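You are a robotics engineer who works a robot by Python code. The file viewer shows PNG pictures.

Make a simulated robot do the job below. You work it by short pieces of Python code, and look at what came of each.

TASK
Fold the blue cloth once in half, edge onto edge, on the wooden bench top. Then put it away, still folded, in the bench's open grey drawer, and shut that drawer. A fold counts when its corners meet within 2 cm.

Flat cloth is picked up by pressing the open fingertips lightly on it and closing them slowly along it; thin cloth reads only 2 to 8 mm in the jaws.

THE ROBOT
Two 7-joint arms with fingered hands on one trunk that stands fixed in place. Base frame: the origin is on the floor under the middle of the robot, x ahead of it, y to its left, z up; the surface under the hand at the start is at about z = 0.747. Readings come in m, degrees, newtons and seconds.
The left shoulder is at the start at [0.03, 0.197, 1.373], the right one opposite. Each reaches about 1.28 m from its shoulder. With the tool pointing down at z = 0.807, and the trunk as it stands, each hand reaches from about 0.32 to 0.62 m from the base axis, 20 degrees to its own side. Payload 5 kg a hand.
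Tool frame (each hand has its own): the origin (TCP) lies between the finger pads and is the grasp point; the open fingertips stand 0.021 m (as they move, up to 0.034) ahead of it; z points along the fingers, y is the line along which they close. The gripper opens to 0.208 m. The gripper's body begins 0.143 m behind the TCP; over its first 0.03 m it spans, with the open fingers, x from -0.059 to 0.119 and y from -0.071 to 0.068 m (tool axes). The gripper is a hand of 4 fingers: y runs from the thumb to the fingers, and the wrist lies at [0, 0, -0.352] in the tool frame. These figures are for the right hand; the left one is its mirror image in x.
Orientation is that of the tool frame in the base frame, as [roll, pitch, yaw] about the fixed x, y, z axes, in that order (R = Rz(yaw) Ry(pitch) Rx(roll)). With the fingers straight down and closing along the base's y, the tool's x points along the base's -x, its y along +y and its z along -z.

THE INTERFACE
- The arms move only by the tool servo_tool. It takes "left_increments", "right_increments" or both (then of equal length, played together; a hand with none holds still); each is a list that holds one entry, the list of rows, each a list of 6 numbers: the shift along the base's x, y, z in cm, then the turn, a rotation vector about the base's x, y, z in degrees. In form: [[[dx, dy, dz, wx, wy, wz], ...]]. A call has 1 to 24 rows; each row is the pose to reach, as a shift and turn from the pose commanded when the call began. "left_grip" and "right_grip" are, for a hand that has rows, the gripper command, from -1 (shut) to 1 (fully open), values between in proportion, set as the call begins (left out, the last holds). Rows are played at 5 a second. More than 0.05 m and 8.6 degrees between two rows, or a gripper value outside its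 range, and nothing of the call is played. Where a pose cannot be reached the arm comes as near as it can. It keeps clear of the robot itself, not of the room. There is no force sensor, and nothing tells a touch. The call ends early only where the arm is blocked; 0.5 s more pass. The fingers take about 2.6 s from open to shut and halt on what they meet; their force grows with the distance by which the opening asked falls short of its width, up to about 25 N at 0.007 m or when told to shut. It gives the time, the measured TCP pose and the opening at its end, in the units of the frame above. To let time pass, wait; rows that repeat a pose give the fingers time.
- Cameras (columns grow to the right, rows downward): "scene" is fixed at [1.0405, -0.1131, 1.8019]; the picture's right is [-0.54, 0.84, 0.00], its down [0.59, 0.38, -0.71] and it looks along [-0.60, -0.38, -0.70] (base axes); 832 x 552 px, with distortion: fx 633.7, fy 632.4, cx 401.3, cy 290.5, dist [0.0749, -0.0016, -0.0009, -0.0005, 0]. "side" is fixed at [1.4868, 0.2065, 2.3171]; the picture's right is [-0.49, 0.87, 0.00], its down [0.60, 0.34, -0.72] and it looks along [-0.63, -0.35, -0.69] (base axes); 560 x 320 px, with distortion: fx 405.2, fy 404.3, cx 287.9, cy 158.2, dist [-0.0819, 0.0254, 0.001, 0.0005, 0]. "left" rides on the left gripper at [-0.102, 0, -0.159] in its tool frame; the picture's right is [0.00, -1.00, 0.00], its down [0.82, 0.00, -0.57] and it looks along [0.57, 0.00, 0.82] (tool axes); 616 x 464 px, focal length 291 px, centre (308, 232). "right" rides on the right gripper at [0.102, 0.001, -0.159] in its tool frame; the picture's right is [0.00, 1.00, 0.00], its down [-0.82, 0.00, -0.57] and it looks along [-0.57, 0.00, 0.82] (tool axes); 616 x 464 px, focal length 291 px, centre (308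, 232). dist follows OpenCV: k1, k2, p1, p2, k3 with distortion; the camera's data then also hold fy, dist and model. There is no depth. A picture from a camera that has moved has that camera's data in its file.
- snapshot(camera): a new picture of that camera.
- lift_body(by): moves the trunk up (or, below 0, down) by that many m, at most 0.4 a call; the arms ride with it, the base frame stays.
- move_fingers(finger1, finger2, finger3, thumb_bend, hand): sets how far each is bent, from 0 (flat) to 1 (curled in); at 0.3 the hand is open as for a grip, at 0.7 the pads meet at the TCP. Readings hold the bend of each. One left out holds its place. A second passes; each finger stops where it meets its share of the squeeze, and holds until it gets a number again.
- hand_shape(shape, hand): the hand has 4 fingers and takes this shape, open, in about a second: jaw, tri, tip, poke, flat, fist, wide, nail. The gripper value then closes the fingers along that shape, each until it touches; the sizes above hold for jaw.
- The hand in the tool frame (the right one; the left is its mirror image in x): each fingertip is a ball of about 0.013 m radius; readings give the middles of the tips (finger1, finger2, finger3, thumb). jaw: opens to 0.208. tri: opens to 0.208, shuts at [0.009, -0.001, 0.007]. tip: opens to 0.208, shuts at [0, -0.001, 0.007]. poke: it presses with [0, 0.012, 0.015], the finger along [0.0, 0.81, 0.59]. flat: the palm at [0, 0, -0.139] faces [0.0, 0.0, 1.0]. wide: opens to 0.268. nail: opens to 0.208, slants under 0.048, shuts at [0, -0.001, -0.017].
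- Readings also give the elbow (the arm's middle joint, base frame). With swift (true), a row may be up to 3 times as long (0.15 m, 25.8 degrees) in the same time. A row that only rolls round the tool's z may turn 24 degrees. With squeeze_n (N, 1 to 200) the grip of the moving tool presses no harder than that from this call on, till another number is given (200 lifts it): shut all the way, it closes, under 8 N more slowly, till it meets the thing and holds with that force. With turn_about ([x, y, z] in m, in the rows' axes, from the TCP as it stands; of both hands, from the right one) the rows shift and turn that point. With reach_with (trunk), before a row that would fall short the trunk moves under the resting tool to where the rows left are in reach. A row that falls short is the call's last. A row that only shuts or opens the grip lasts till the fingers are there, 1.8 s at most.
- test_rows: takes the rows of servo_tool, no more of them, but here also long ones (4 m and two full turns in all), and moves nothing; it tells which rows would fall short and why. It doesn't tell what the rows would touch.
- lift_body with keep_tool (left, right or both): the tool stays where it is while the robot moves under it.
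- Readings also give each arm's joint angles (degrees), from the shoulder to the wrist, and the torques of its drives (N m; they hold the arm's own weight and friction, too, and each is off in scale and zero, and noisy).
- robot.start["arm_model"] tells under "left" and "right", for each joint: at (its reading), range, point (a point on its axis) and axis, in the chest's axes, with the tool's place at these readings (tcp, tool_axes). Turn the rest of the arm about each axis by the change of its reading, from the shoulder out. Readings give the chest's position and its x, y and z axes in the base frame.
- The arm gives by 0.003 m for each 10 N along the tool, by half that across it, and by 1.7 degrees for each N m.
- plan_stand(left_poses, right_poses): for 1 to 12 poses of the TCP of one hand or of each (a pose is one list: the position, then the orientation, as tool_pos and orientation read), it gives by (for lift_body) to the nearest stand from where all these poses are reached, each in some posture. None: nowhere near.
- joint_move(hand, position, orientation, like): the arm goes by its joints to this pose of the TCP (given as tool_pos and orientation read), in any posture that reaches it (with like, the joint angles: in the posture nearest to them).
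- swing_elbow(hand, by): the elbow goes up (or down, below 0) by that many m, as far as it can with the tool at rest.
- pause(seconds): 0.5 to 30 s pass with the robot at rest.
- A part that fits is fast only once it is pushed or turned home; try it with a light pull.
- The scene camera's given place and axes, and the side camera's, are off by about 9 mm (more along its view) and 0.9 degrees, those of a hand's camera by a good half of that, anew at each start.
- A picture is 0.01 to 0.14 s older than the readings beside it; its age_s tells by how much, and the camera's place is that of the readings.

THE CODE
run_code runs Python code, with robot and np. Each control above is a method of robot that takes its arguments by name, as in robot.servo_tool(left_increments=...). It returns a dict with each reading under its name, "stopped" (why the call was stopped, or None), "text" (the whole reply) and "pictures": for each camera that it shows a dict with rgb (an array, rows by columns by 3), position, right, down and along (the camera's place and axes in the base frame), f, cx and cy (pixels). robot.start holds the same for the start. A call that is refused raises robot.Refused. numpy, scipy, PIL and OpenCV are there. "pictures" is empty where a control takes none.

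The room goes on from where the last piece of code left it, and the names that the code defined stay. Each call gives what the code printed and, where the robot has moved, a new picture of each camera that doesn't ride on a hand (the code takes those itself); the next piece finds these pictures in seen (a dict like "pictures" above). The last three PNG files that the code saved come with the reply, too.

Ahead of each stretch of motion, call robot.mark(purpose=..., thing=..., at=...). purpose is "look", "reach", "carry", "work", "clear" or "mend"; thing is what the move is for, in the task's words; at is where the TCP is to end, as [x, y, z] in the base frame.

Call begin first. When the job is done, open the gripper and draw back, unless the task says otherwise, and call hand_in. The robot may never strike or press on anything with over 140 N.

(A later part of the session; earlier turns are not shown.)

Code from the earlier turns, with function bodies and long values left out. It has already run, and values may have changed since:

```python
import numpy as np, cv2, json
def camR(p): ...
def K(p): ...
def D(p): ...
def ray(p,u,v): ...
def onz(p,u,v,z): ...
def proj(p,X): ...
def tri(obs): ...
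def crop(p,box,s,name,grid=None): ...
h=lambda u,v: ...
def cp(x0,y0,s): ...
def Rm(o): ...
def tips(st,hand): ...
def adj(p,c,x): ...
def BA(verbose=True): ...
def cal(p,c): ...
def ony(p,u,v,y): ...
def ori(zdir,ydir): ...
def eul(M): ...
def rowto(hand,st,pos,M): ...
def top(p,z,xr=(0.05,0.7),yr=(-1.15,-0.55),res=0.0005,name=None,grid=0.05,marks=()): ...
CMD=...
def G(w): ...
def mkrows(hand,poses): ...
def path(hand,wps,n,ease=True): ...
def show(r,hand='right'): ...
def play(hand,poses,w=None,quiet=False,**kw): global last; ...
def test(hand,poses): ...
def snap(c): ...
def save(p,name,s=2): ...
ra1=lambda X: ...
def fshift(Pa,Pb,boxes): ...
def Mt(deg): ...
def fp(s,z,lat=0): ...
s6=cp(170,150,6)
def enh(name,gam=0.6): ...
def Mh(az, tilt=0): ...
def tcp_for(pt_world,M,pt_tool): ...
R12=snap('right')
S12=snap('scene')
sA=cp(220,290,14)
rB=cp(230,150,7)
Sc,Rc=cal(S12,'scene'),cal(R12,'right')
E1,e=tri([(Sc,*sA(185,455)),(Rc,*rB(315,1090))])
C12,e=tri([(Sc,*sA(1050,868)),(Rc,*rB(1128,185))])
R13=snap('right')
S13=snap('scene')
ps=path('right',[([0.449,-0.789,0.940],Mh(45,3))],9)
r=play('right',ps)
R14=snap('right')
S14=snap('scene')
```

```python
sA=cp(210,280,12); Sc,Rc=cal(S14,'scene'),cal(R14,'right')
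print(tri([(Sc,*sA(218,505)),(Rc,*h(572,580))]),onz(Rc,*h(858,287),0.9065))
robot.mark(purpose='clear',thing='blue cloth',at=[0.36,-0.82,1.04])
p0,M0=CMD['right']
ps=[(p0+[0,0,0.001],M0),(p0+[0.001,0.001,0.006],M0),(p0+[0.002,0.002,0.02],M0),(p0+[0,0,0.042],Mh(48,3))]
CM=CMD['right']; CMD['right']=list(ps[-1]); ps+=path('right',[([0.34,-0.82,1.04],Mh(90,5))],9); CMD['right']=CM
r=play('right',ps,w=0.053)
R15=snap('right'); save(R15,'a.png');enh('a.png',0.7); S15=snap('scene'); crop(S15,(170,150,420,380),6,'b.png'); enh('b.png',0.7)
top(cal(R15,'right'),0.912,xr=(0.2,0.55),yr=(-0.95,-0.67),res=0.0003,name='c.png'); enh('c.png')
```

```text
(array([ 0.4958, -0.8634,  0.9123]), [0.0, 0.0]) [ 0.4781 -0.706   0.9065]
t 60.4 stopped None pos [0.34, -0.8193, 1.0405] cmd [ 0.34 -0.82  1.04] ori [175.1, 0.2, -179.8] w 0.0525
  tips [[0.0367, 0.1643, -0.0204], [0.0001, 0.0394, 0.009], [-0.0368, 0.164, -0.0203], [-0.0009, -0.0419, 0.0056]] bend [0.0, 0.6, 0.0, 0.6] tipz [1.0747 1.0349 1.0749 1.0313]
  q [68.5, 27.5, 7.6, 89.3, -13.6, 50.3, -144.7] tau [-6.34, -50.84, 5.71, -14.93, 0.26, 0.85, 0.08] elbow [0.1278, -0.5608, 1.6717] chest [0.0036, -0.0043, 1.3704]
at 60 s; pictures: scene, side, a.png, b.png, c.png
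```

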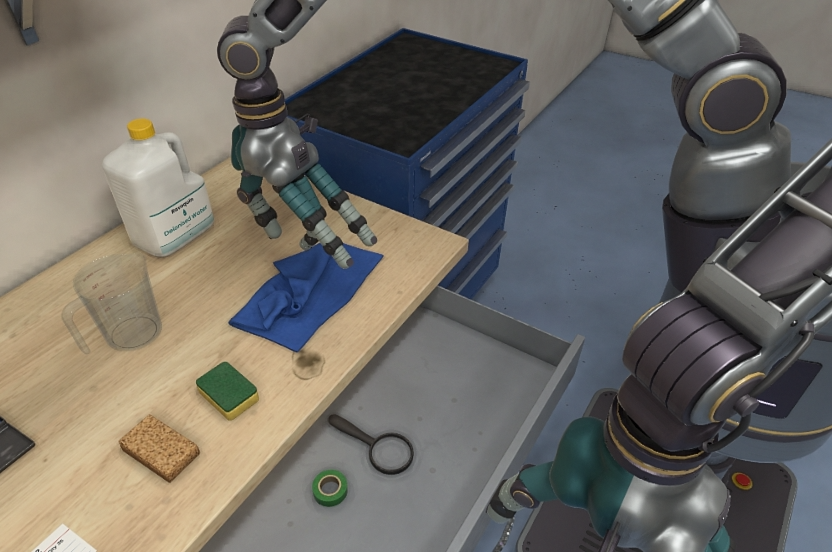

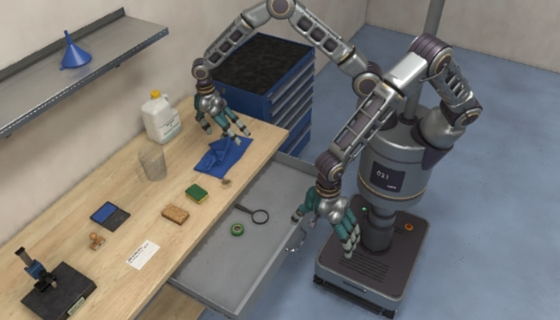

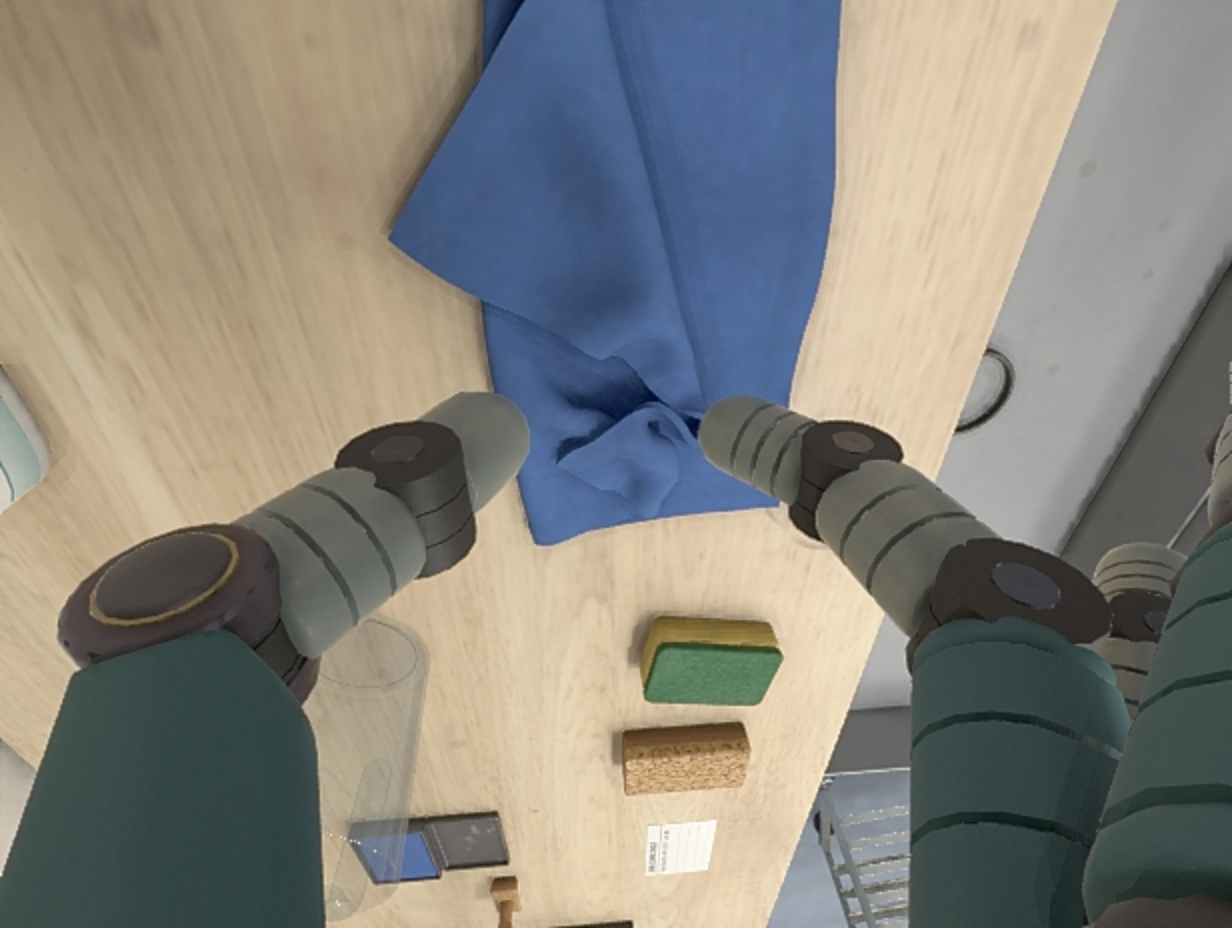

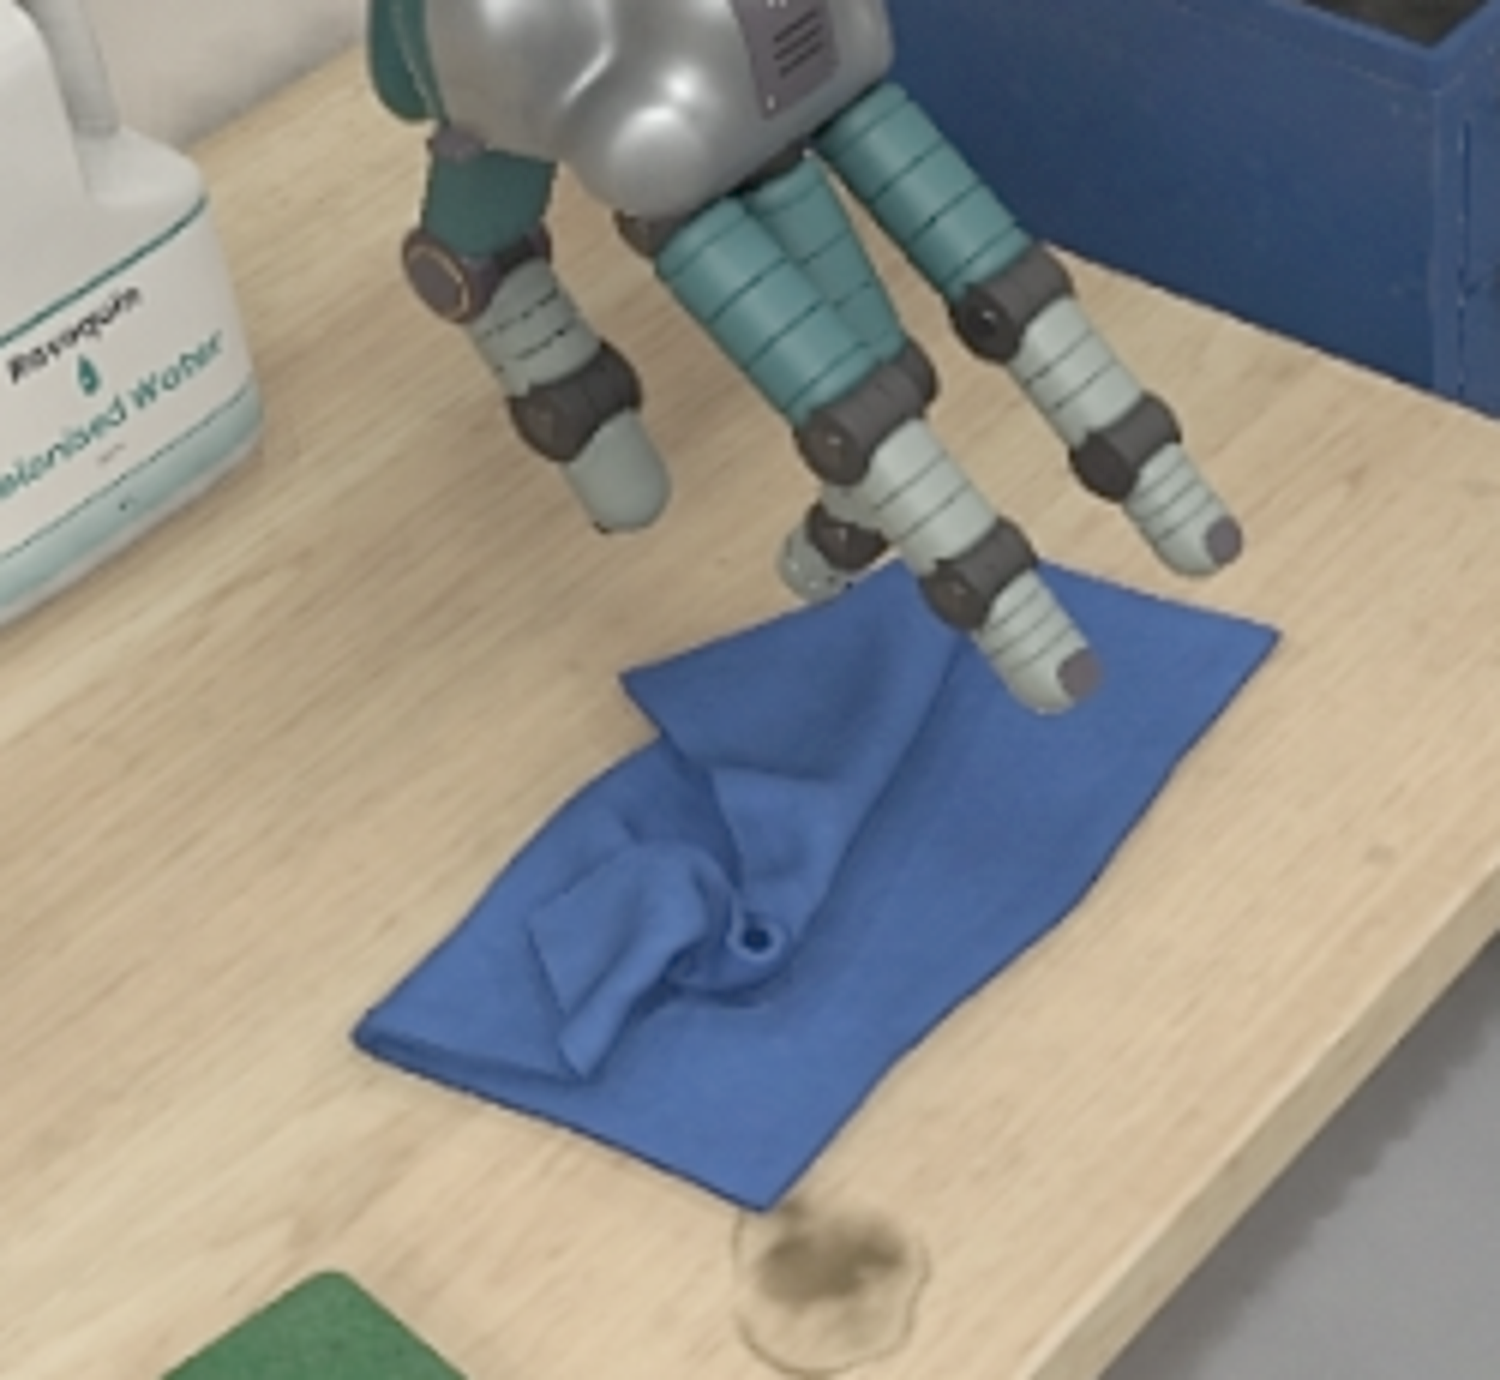

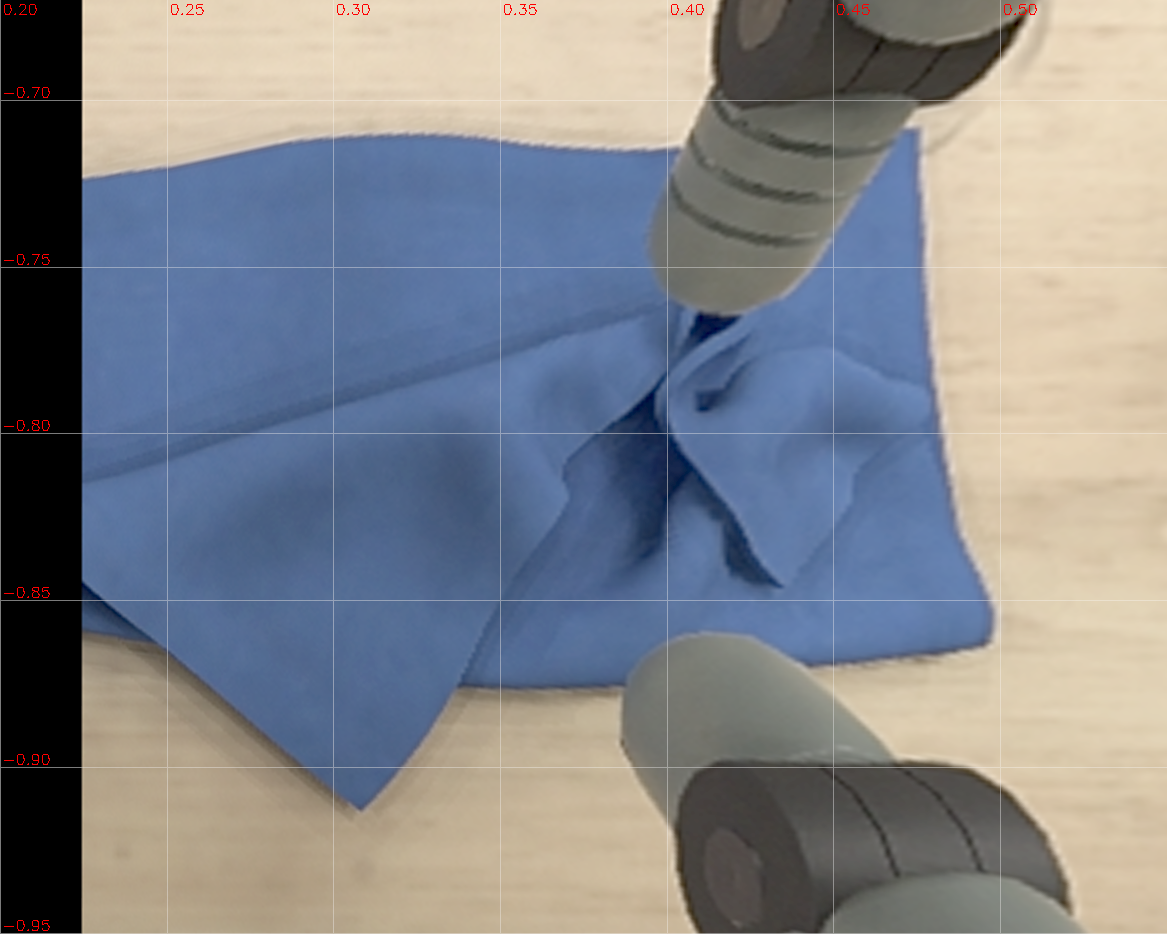

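```python
Sc,Rc=cal(S15,'scene'),cal(R15,'right')
B15,e=tri([(Sc,*s6(620,678)),(Rc,*h(388,238))]); print('B',B15,e)
A15,e=tri([(Sc,*s6(525,910)),(Rc,*h(556,466))]); print('A',A15,e)
print('D',onz(Sc,*s6(1281,633),0.9075),'C',onz(Sc,*s6(763,1210),0.9075))
print('crease',onz(Rc,*h(482,300),0.912),onz(Rc,*h(482,70),0.912))
azB=100; dB=np.array([np.cos(np.radians(azB)),np.sin(np.radians(azB)),0])
pB=B15+dB*0.034; pB[2]=0.926
ps=path('right',[(pB+[0,0,0.03],Mh(azB,1.5))],6)+[(pB,Mh(azB,1.5)),(pB+[-0.03,0,0.04],Mh(108,2)),(np.array([0.21,-0.87,1.01]),Mh(122,3)),(np.array([0.2,-0.82,0.98]),Mh(128,3)),(np.array([0.197,-0.775,0.94]),Mh(133,3))]
test('right',ps)
```

```text
B [ 0.3094 -0.9145  0.9051] [0.0004, 0.0004]
A [ 0.4295 -0.846   0.9224] [0.0004, 0.0004]
D [ 0.161  -0.7271  0.9075] C [ 0.4797 -0.7056  0.9075]
crease [ 0.3374 -0.8752  0.912 ] [ 0.2461 -0.8628  0.912 ]
every row is in reach
right fingertips at the last pose, as now bent (base frame): [[0.059, -0.679, 0.97], [0.17, -0.744, 0.935], [0.113, -0.629, 0.97], [0.225, -0.803, 0.933]]
at 60 s; pictures: scene, side
```

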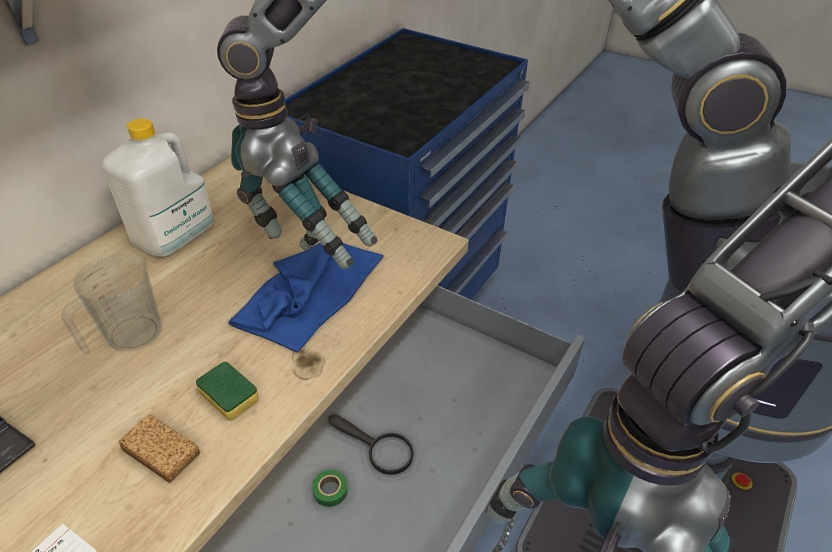

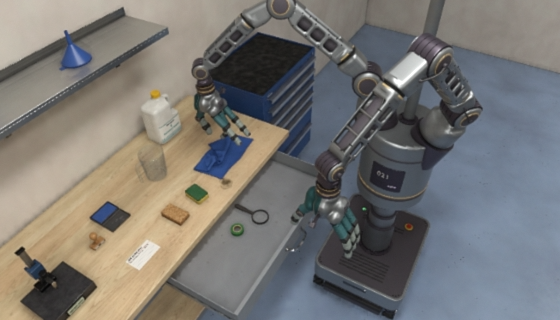

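```python
OFF=np.array([-0.0003,0.0015,0.001])
MB=Mh(azB,3.5)
pB=tcp_for(np.r_[(B15+dB*0.003)[:2],0.9183],MB,[0,-0.0315,0.0056])-OFF
robot.mark(purpose='reach',thing='blue cloth (second trailing corner)',at=list(map(float,pB)))
ps=path('right',[(pB+[0.004,0.008,0.05],MB),(pB+[0,0,0.012],MB)],8)+[(pB+[0,0,0.005],MB),(pB,MB)]
r=play('right',ps,w=0.033)
R16=snap('right'); save(R16,'a.png');enh('a.png',0.7); print(tips(r,'right'))
```

```text
t 62.8 stopped None pos [0.3033, -0.8807, 0.9277] cmd [ 0.3037 -0.8824  0.9248] ori [176.1, 0.0, -170.0] w 0.0331
  tips [[0.0374, 0.1639, -0.0191], [0.0001, 0.0287, 0.0081], [-0.0368, 0.164, -0.0203], [-0.0002, -0.0318, 0.0061]] bend [0.0, 0.64, 0.0, 0.64] tipz [0.9579 0.9216 0.9591 0.9195]
  q [73.6, 39.9, 8.4, 80.1, -16.6, 46.3, -157.7] tau [-5.15, -53.07, 5.92, -13.65, 0.21, 0.23, 0.06] elbow [0.1311, -0.6196, 1.5782] chest [0.0045, -0.005, 1.3702]
[[ 0.2383 -0.7274  0.9579]
 [ 0.2981 -0.852   0.9216]
 [ 0.3114 -0.7145  0.9591]
 [ 0.3089 -0.9115  0.9195]]
at 63 s; pictures: scene, side, a.png
```

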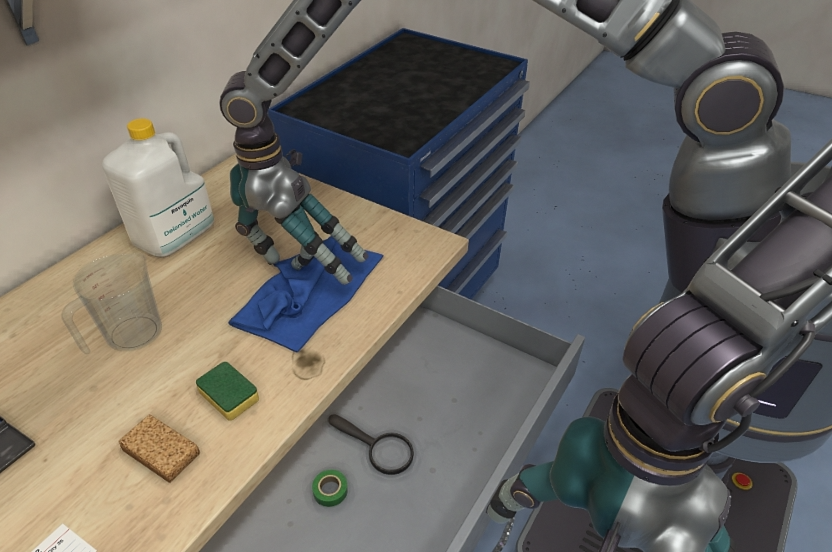

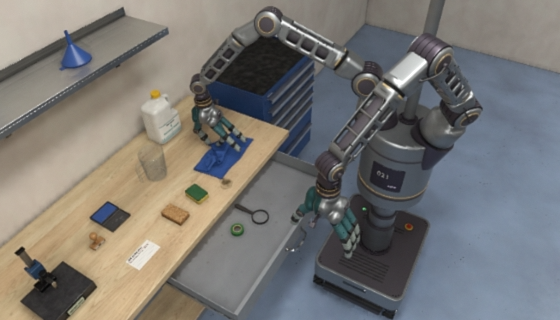

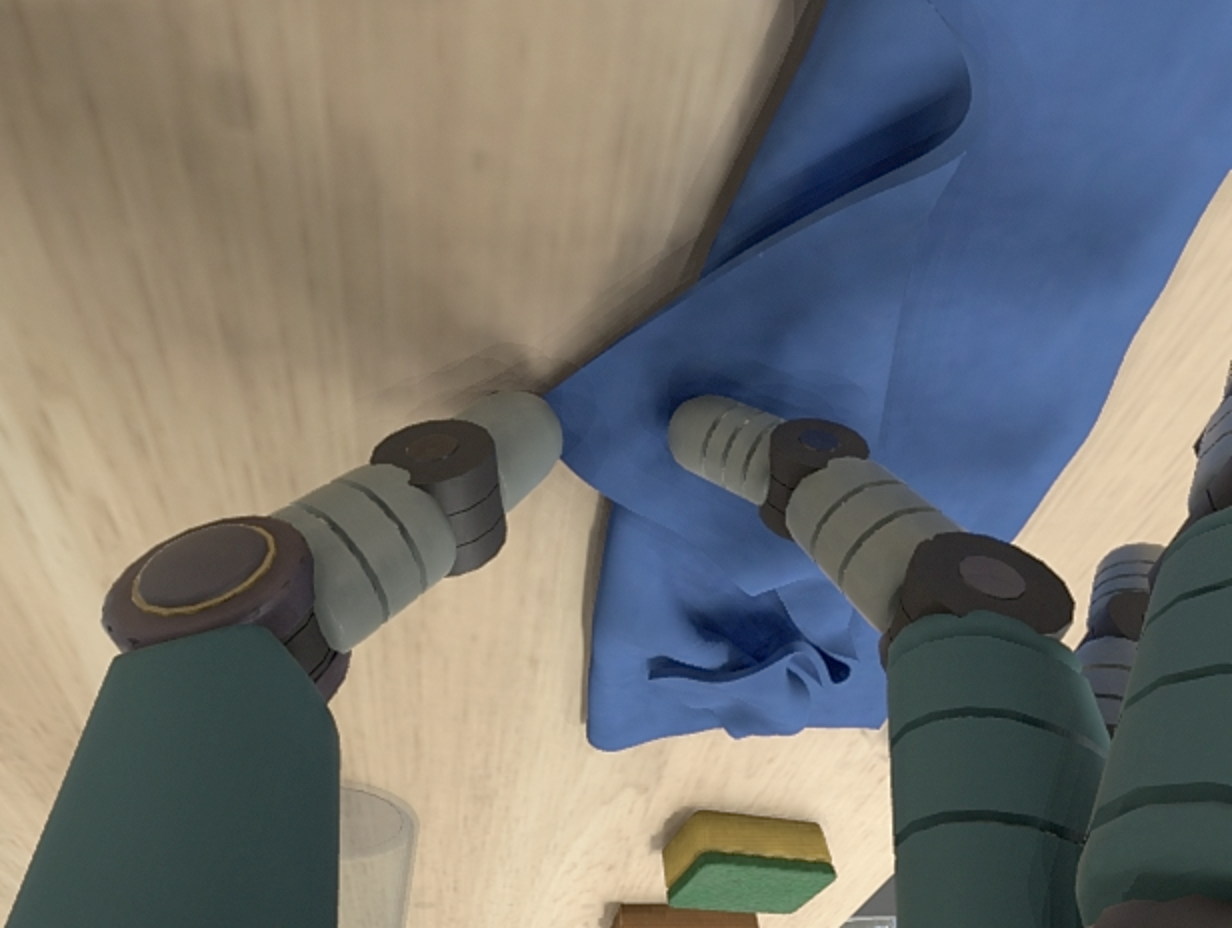

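```python
r=play('right',[(pB,MB)]*3,w=0.0,squeeze_n=15)
R17=snap('right'); crop(R17,(200,100,460,380),5,'c.png');enh('c.png',0.6)
robot.mark(purpose='work',thing='blue cloth (second trailing corner)',at=[0.19,-0.765,0.935])
ps=path('right',[(pB+[-0.004,0.002,0.02],Mh(101,3.5)),(pB+[-0.035,0.008,0.055],Mh(108,3.5))],6)
r=play('right',ps)
R18=snap('right'); save(R18,'a.png');enh('a.png',0.7); S18=snap('scene'); crop(S18,(170,150,420,380),6,'b.png'); enh('b.png',0.7)
```

```text
t 63.9 stopped None pos [0.3037, -0.8803, 0.9277] cmd [ 0.3037 -0.8824  0.9248] ori [176.1, 0.0, -170.0] w 0.0134
  tips [[0.0374, 0.1639, -0.0191], [0.0, 0.0216, 0.008], [-0.0368, 0.164, -0.0203], [-0.0002, -0.0191, 0.0058]] bend [0.0, 0.66, 0.0, 0.69] tipz [0.9579 0.9212 0.9591 0.9206]
  q [73.6, 39.9, 8.4, 80.1, -16.6, 46.4, -157.7] tau [-5.04, -53.59, 5.24, -13.85, 0.04, 0.12, 0.05] elbow [0.1331, -0.6174, 1.5799] chest [0.0046, -0.0049, 1.3701]
t 65.6 stopped None pos [0.2699, -0.8725, 0.9814] cmd [ 0.2687 -0.8744  0.9798] ori [176.5, 0.1, -162.0] w 0.0
  tips [[0.0369, 0.1372, -0.0003], [0.0008, 0.0182, 0.0092], [-0.0367, 0.1349, -0.0002], [0.0004, -0.0104, 0.0076]] bend [0.18, 0.68, 0.19, 0.7] tipz [0.99   0.9733 0.9899 0.9732]
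  q [77.3, 33.2, 10.8, 85.7, -17.4, 47.2, -166.6] tau [-4.18, -53.82, 6.42, -13.65, 0.32, 0.49, -0.05] elbow [0.1039, -0.5967, 1.6309] chest [0.0041, -0.0052, 1.3701]
at 67 s; pictures: scene, side, c.png, a.png, b.png
```

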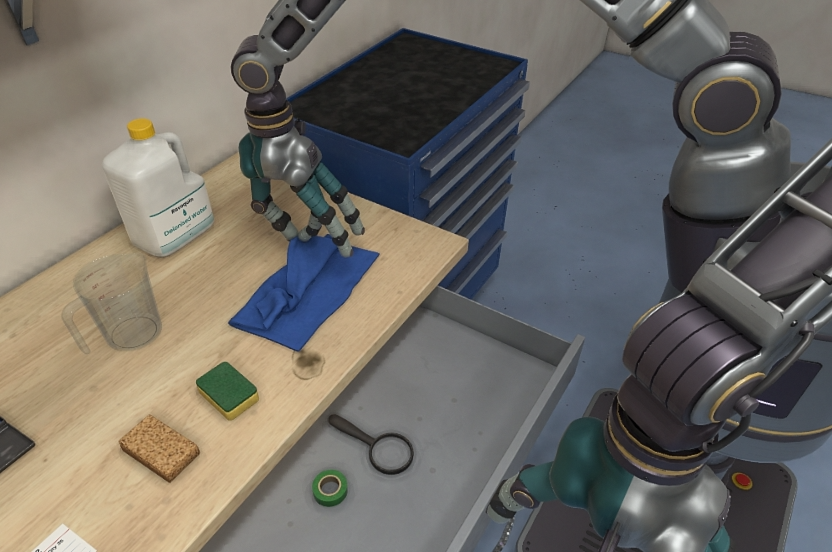

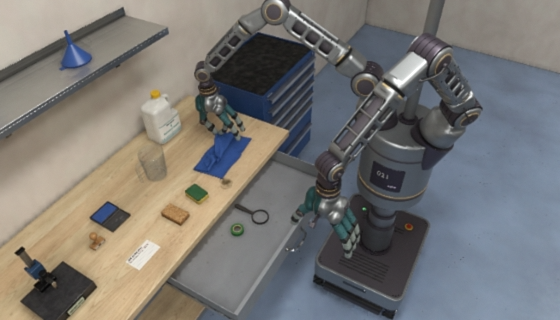

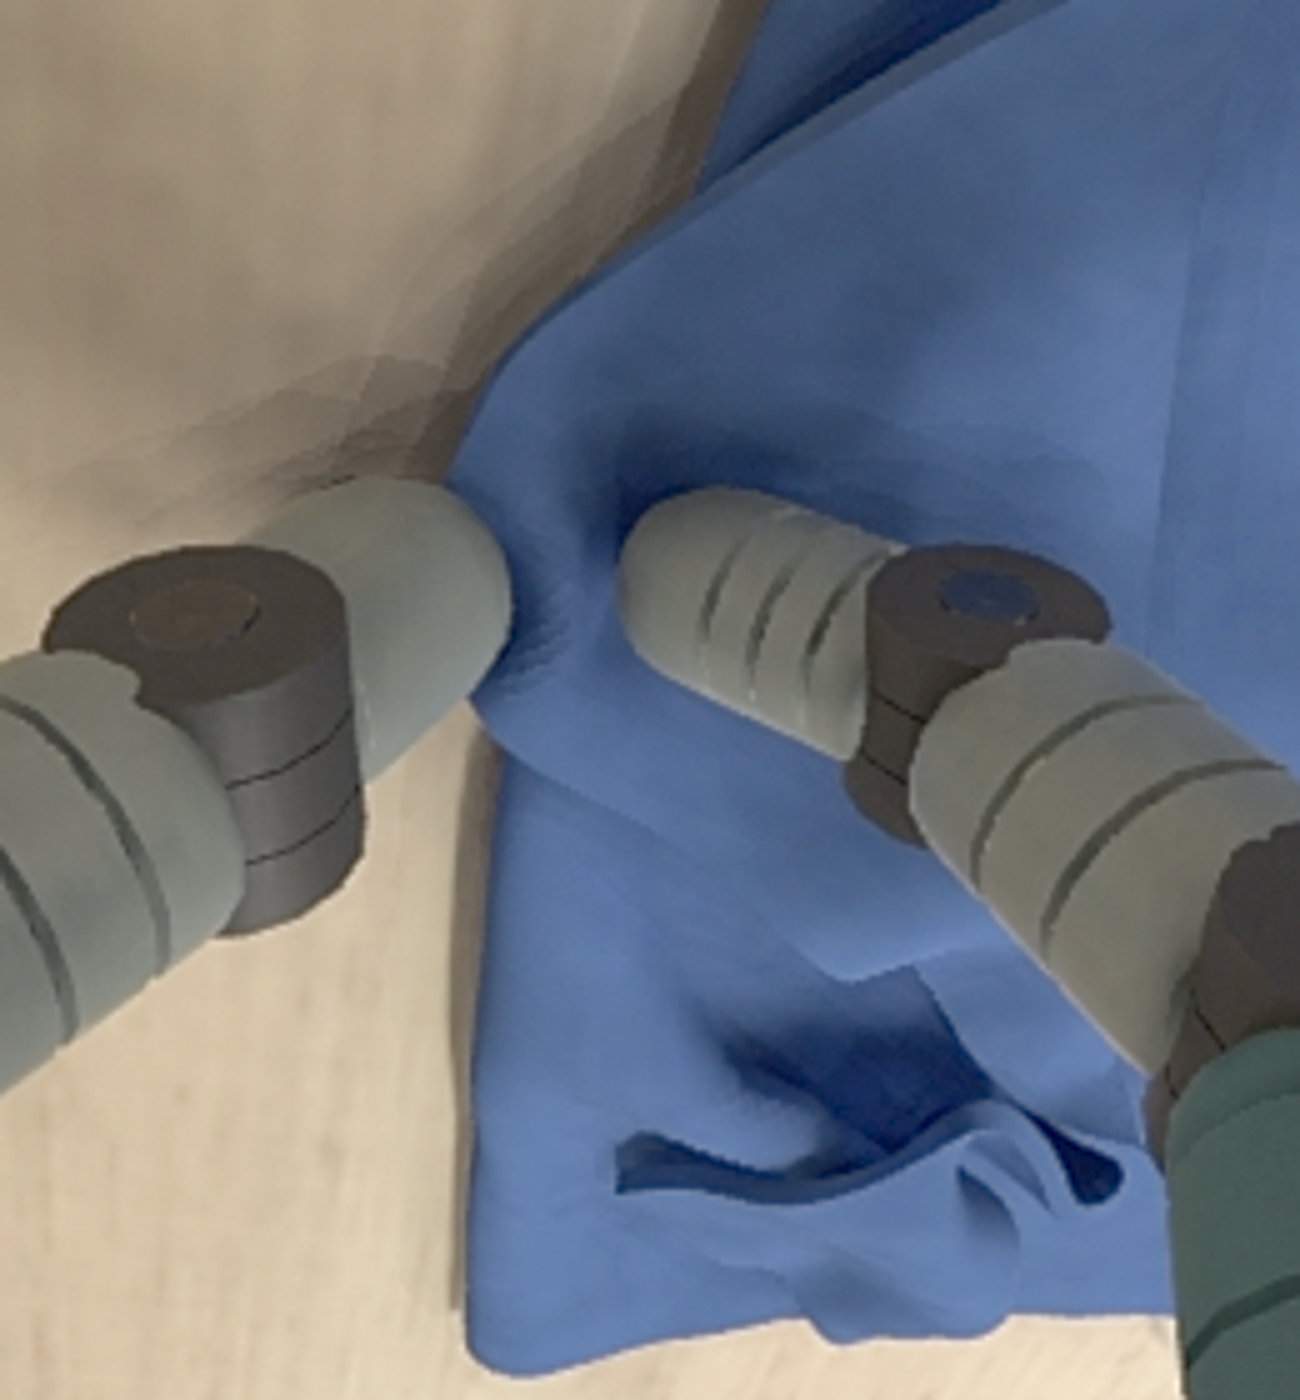

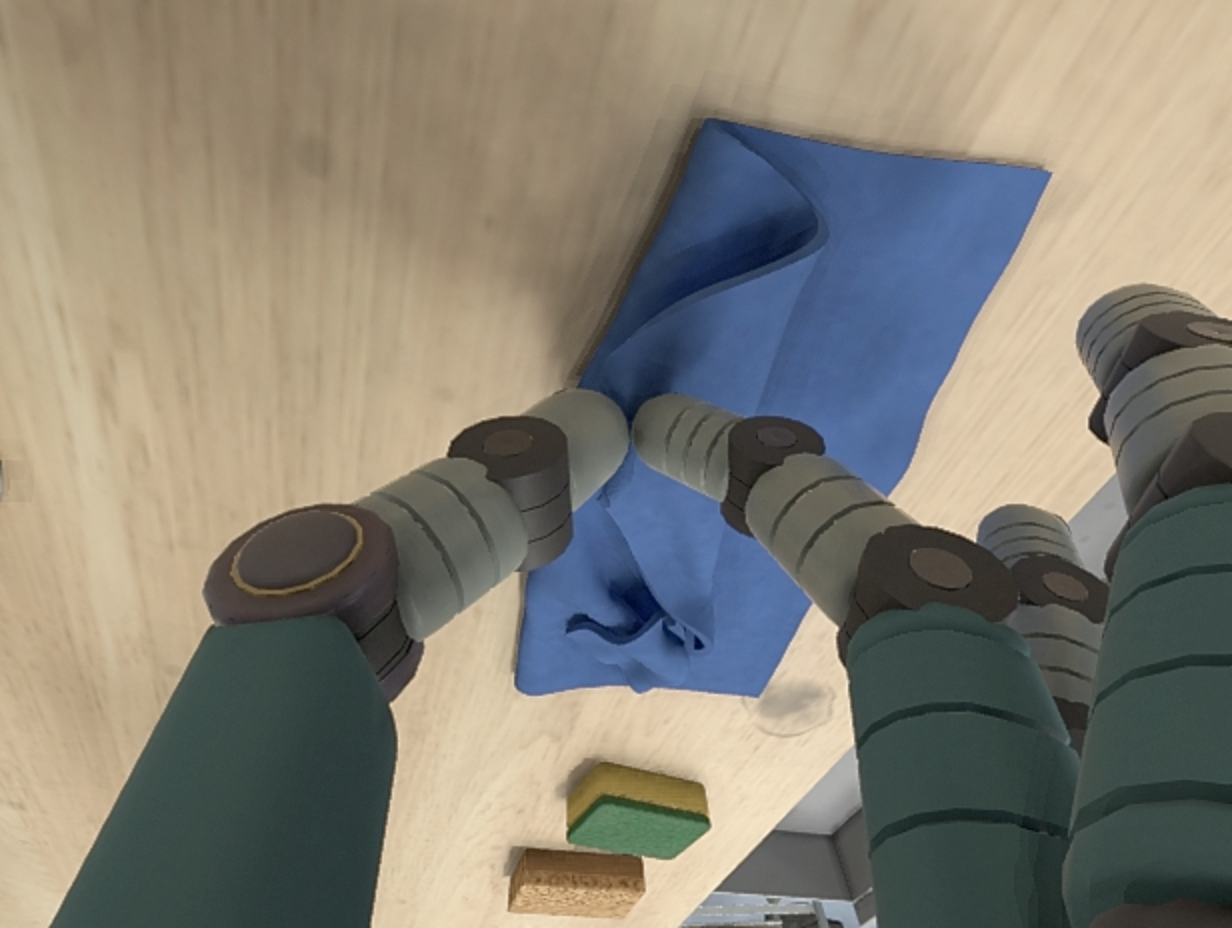

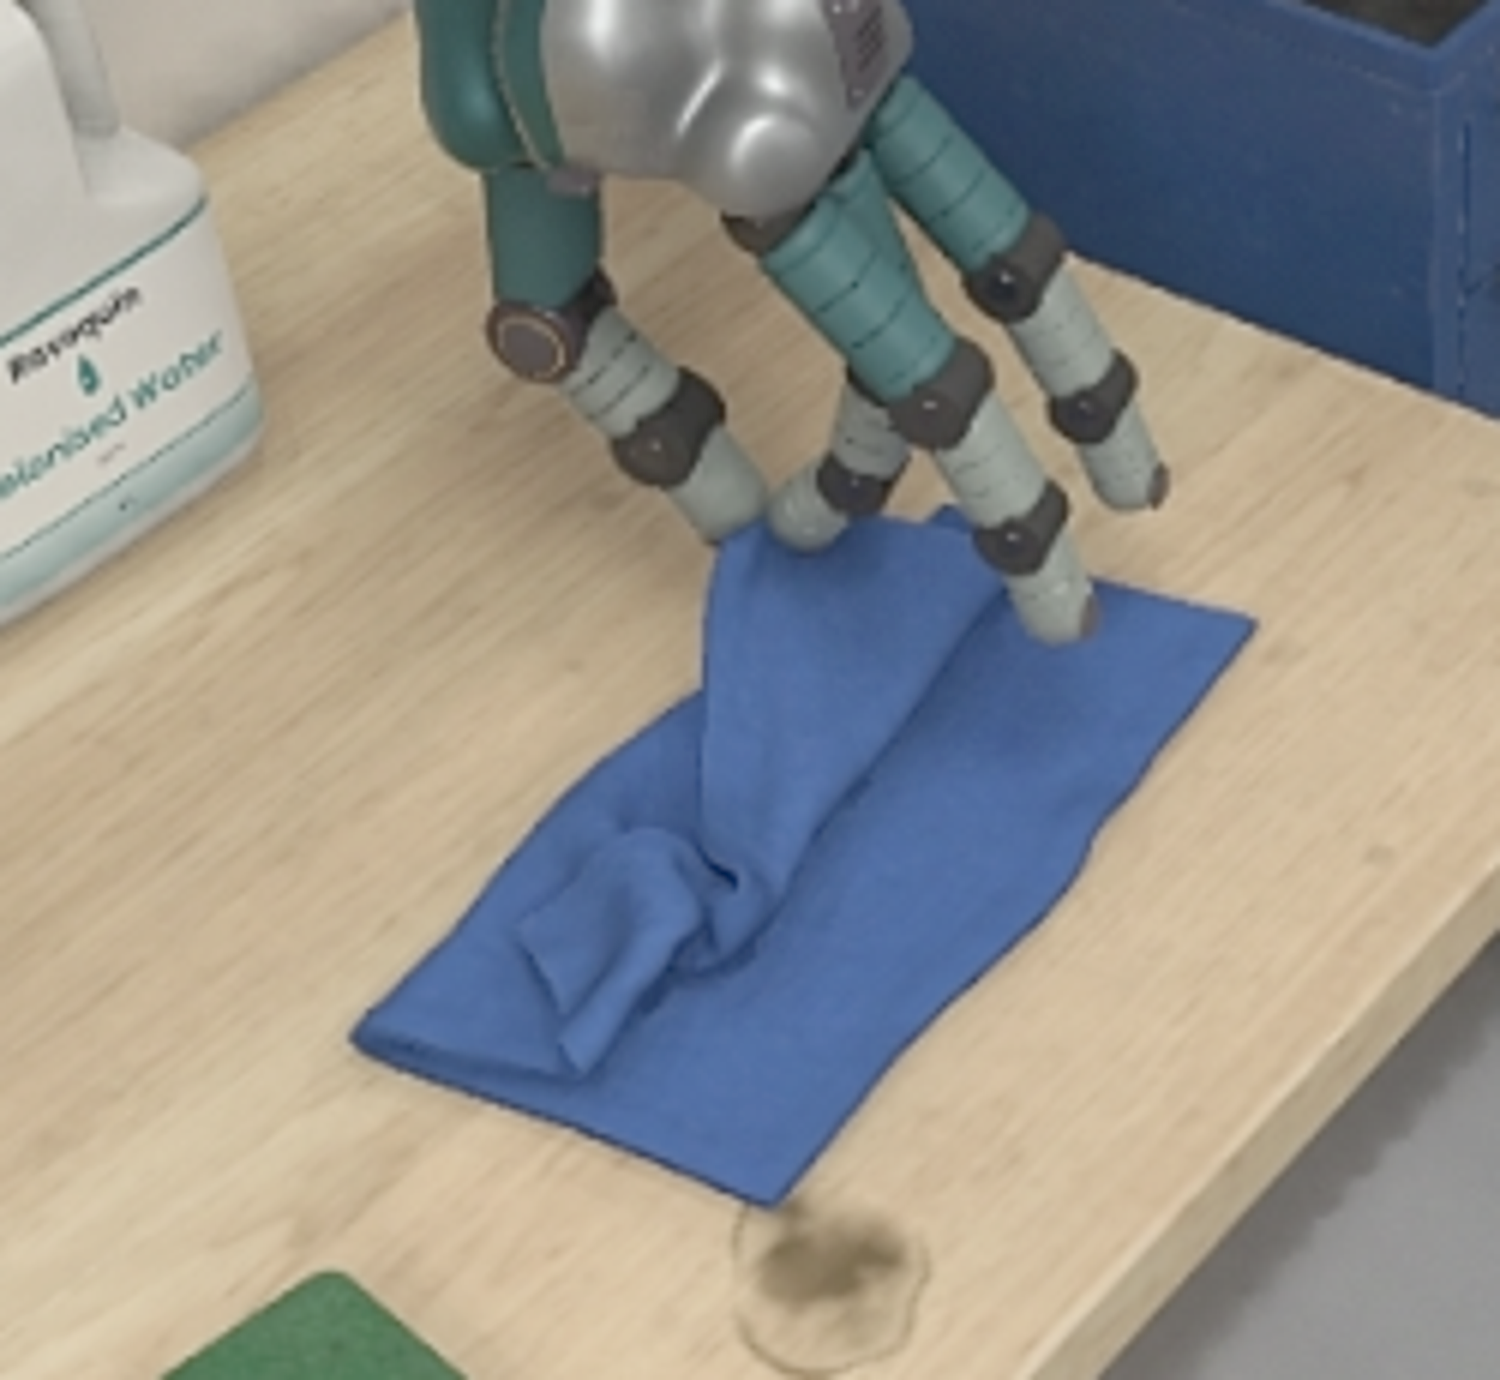

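```python
Sc,Rc=cal(S18,'scene'),cal(R18,'right')
print('D',tri([(Sc,*s6(1256,622)),(Rc,*h(1052,173))]),'E2',onz(Rc,*h(705,119),0.912),'C',onz(Sc,*s6(773,1206),0.9075))
ps=path('right',[([0.23,-0.883,1.006],Mh(112,3.5)),([0.199,-0.890,1.017],Mh(117,3.5))],7)
test('right',ps)
r=play('right',ps)
R19=snap('right'); save(R19,'a.png');enh('a.png',0.7); S19=snap('scene'); crop(S19,(170,150,420,380),6,'b.png'); enh('b.png',0.7)
```

```text
D (array([ 0.1594, -0.7389,  0.9065]), [0.0004, 0.0004]) E2 [ 0.1818 -0.8673  0.912 ] C [ 0.4768 -0.704   0.9075]
every row is in reach
right fingertips at the last pose, as now bent (base frame): [[0.109, -0.793, 1.02], [0.19, -0.871, 1.011], [0.175, -0.76, 1.02], [0.204, -0.897, 1.011]]
t 72.1 stopped None pos [0.1981, -0.8888, 1.0195] cmd [ 0.199 -0.89   1.017] ori [176.5, 0.3, -152.9] w 0.0
  tips [[0.0375, 0.125, 0.006], [0.0008, 0.0182, 0.0092], [-0.0369, 0.1232, 0.0057], [0.0004, -0.0104, 0.0076]] bend [0.25, 0.68, 0.26, 0.7] tipz [1.0209 1.0114 1.0215 1.0113]
  q [97.0, 32.1, 31.6, 87.0, -29.1, 52.0, -172.9] tau [-2.25, -51.43, 9.1, -13.77, 0.09, 0.91, 0.01] elbow [0.0209, -0.5966, 1.6404] chest [0.0028, -0.0057, 1.373]
at 73 s; pictures: scene, side, a.png, b.png
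```

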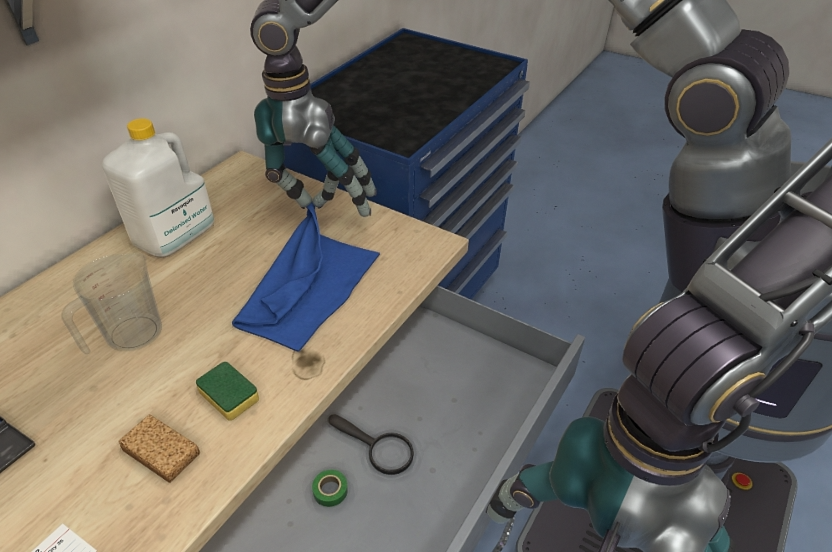

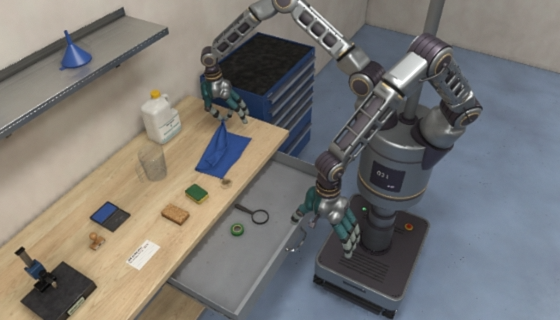

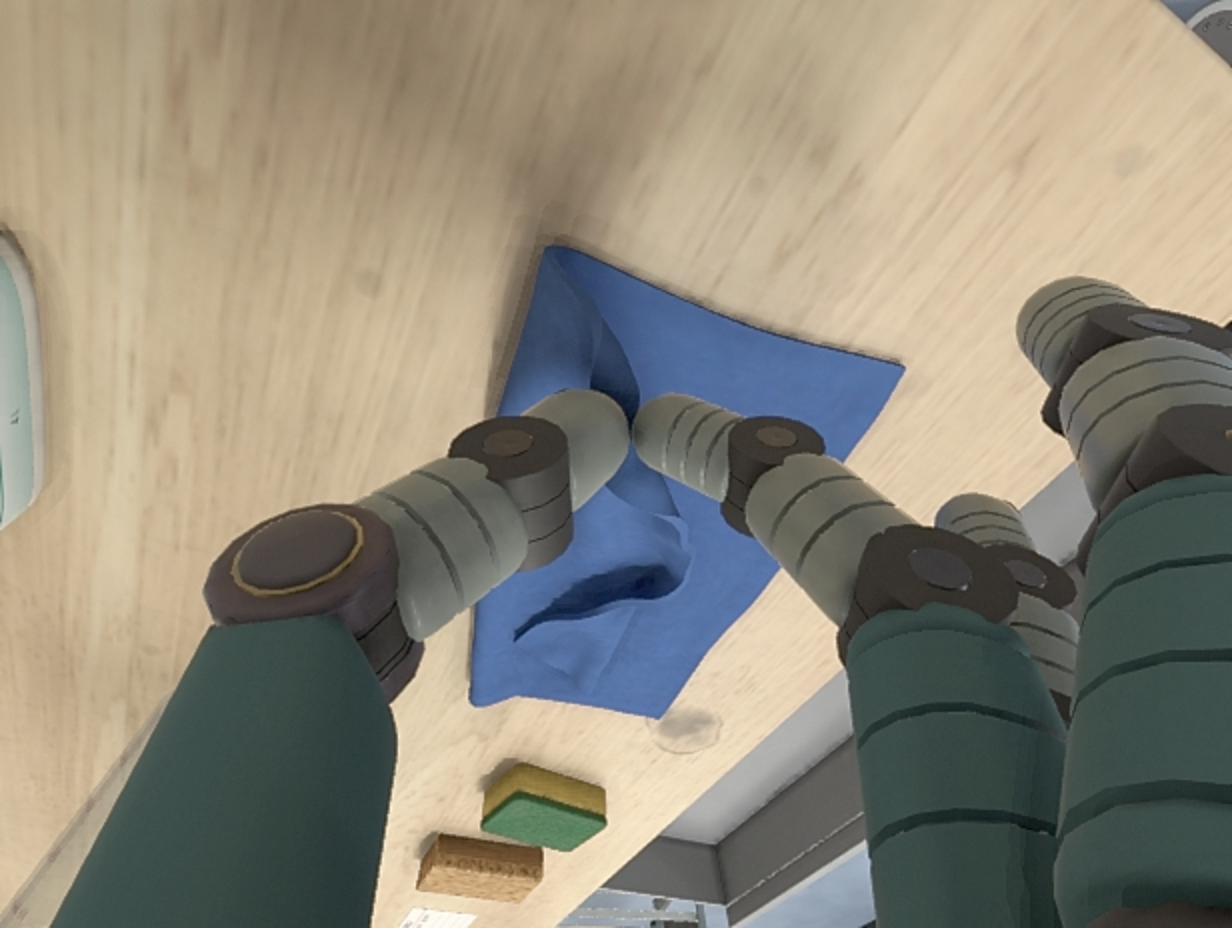

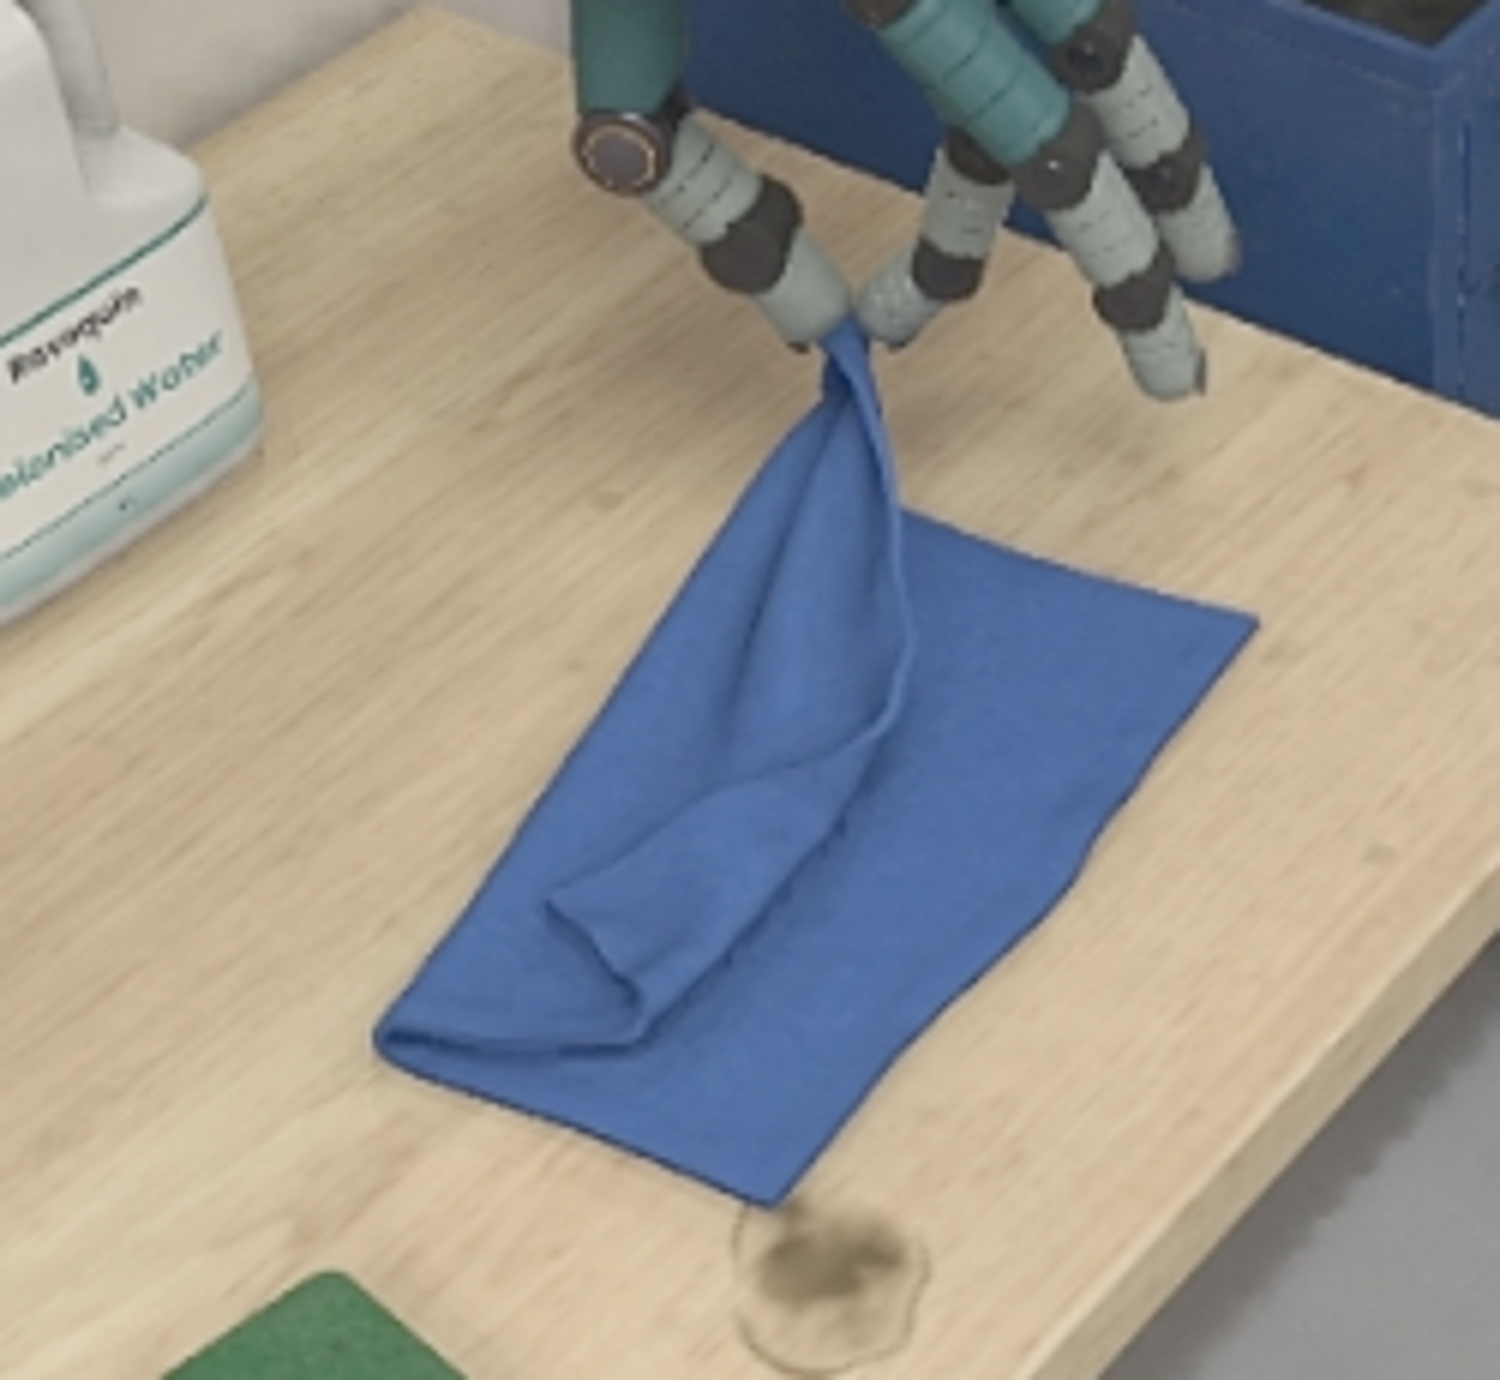

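```python
Sc,Rc=cal(S19,'scene'),cal(R19,'right')
print('D',tri([(Sc,*s6(1258,621)),(Rc,*h(905,367))]),'C',tri([(Sc,*s6(773,1206)),(Rc,*h(658,718))]))
print('E2',[onz(Rc,*h(546,247),z) for z in (0.91,0.92)],'E1',tri([(Sc,*s6(373,1040)),(Rc,*h(471,704))]))
print('A',tri([(Sc,*s6(546,903)),(Rc,*h(513,638))]))
top(Rc,0.912,xr=(0.12,0.55),yr=(-0.95,-0.67),res=0.0003,name='c.png',marks=tips(r,'right')); enh('c.png')
top(Sc,0.912,xr=(0.12,0.55),yr=(-0.95,-0.67),res=0.0003,name='b.png',marks=tips(r,'right')); enh('b.png')
```

```text
D (array([ 0.1578, -0.7389,  0.9059]), [0.0006, 0.0006]) C (array([ 0.4768, -0.7038,  0.9077]), [0.0001, 0.0001])
E2 [array([ 0.1814, -0.924 ,  0.91  ]), array([ 0.1788, -0.9246,  0.92  ])] E1 (array([ 0.4976, -0.849 ,  0.9182]), [0.0004, 0.0004])
A (array([ 0.4192, -0.8472,  0.9166]), [0.0004, 0.0004])
at 73 s; pictures: c.png, b.png
```

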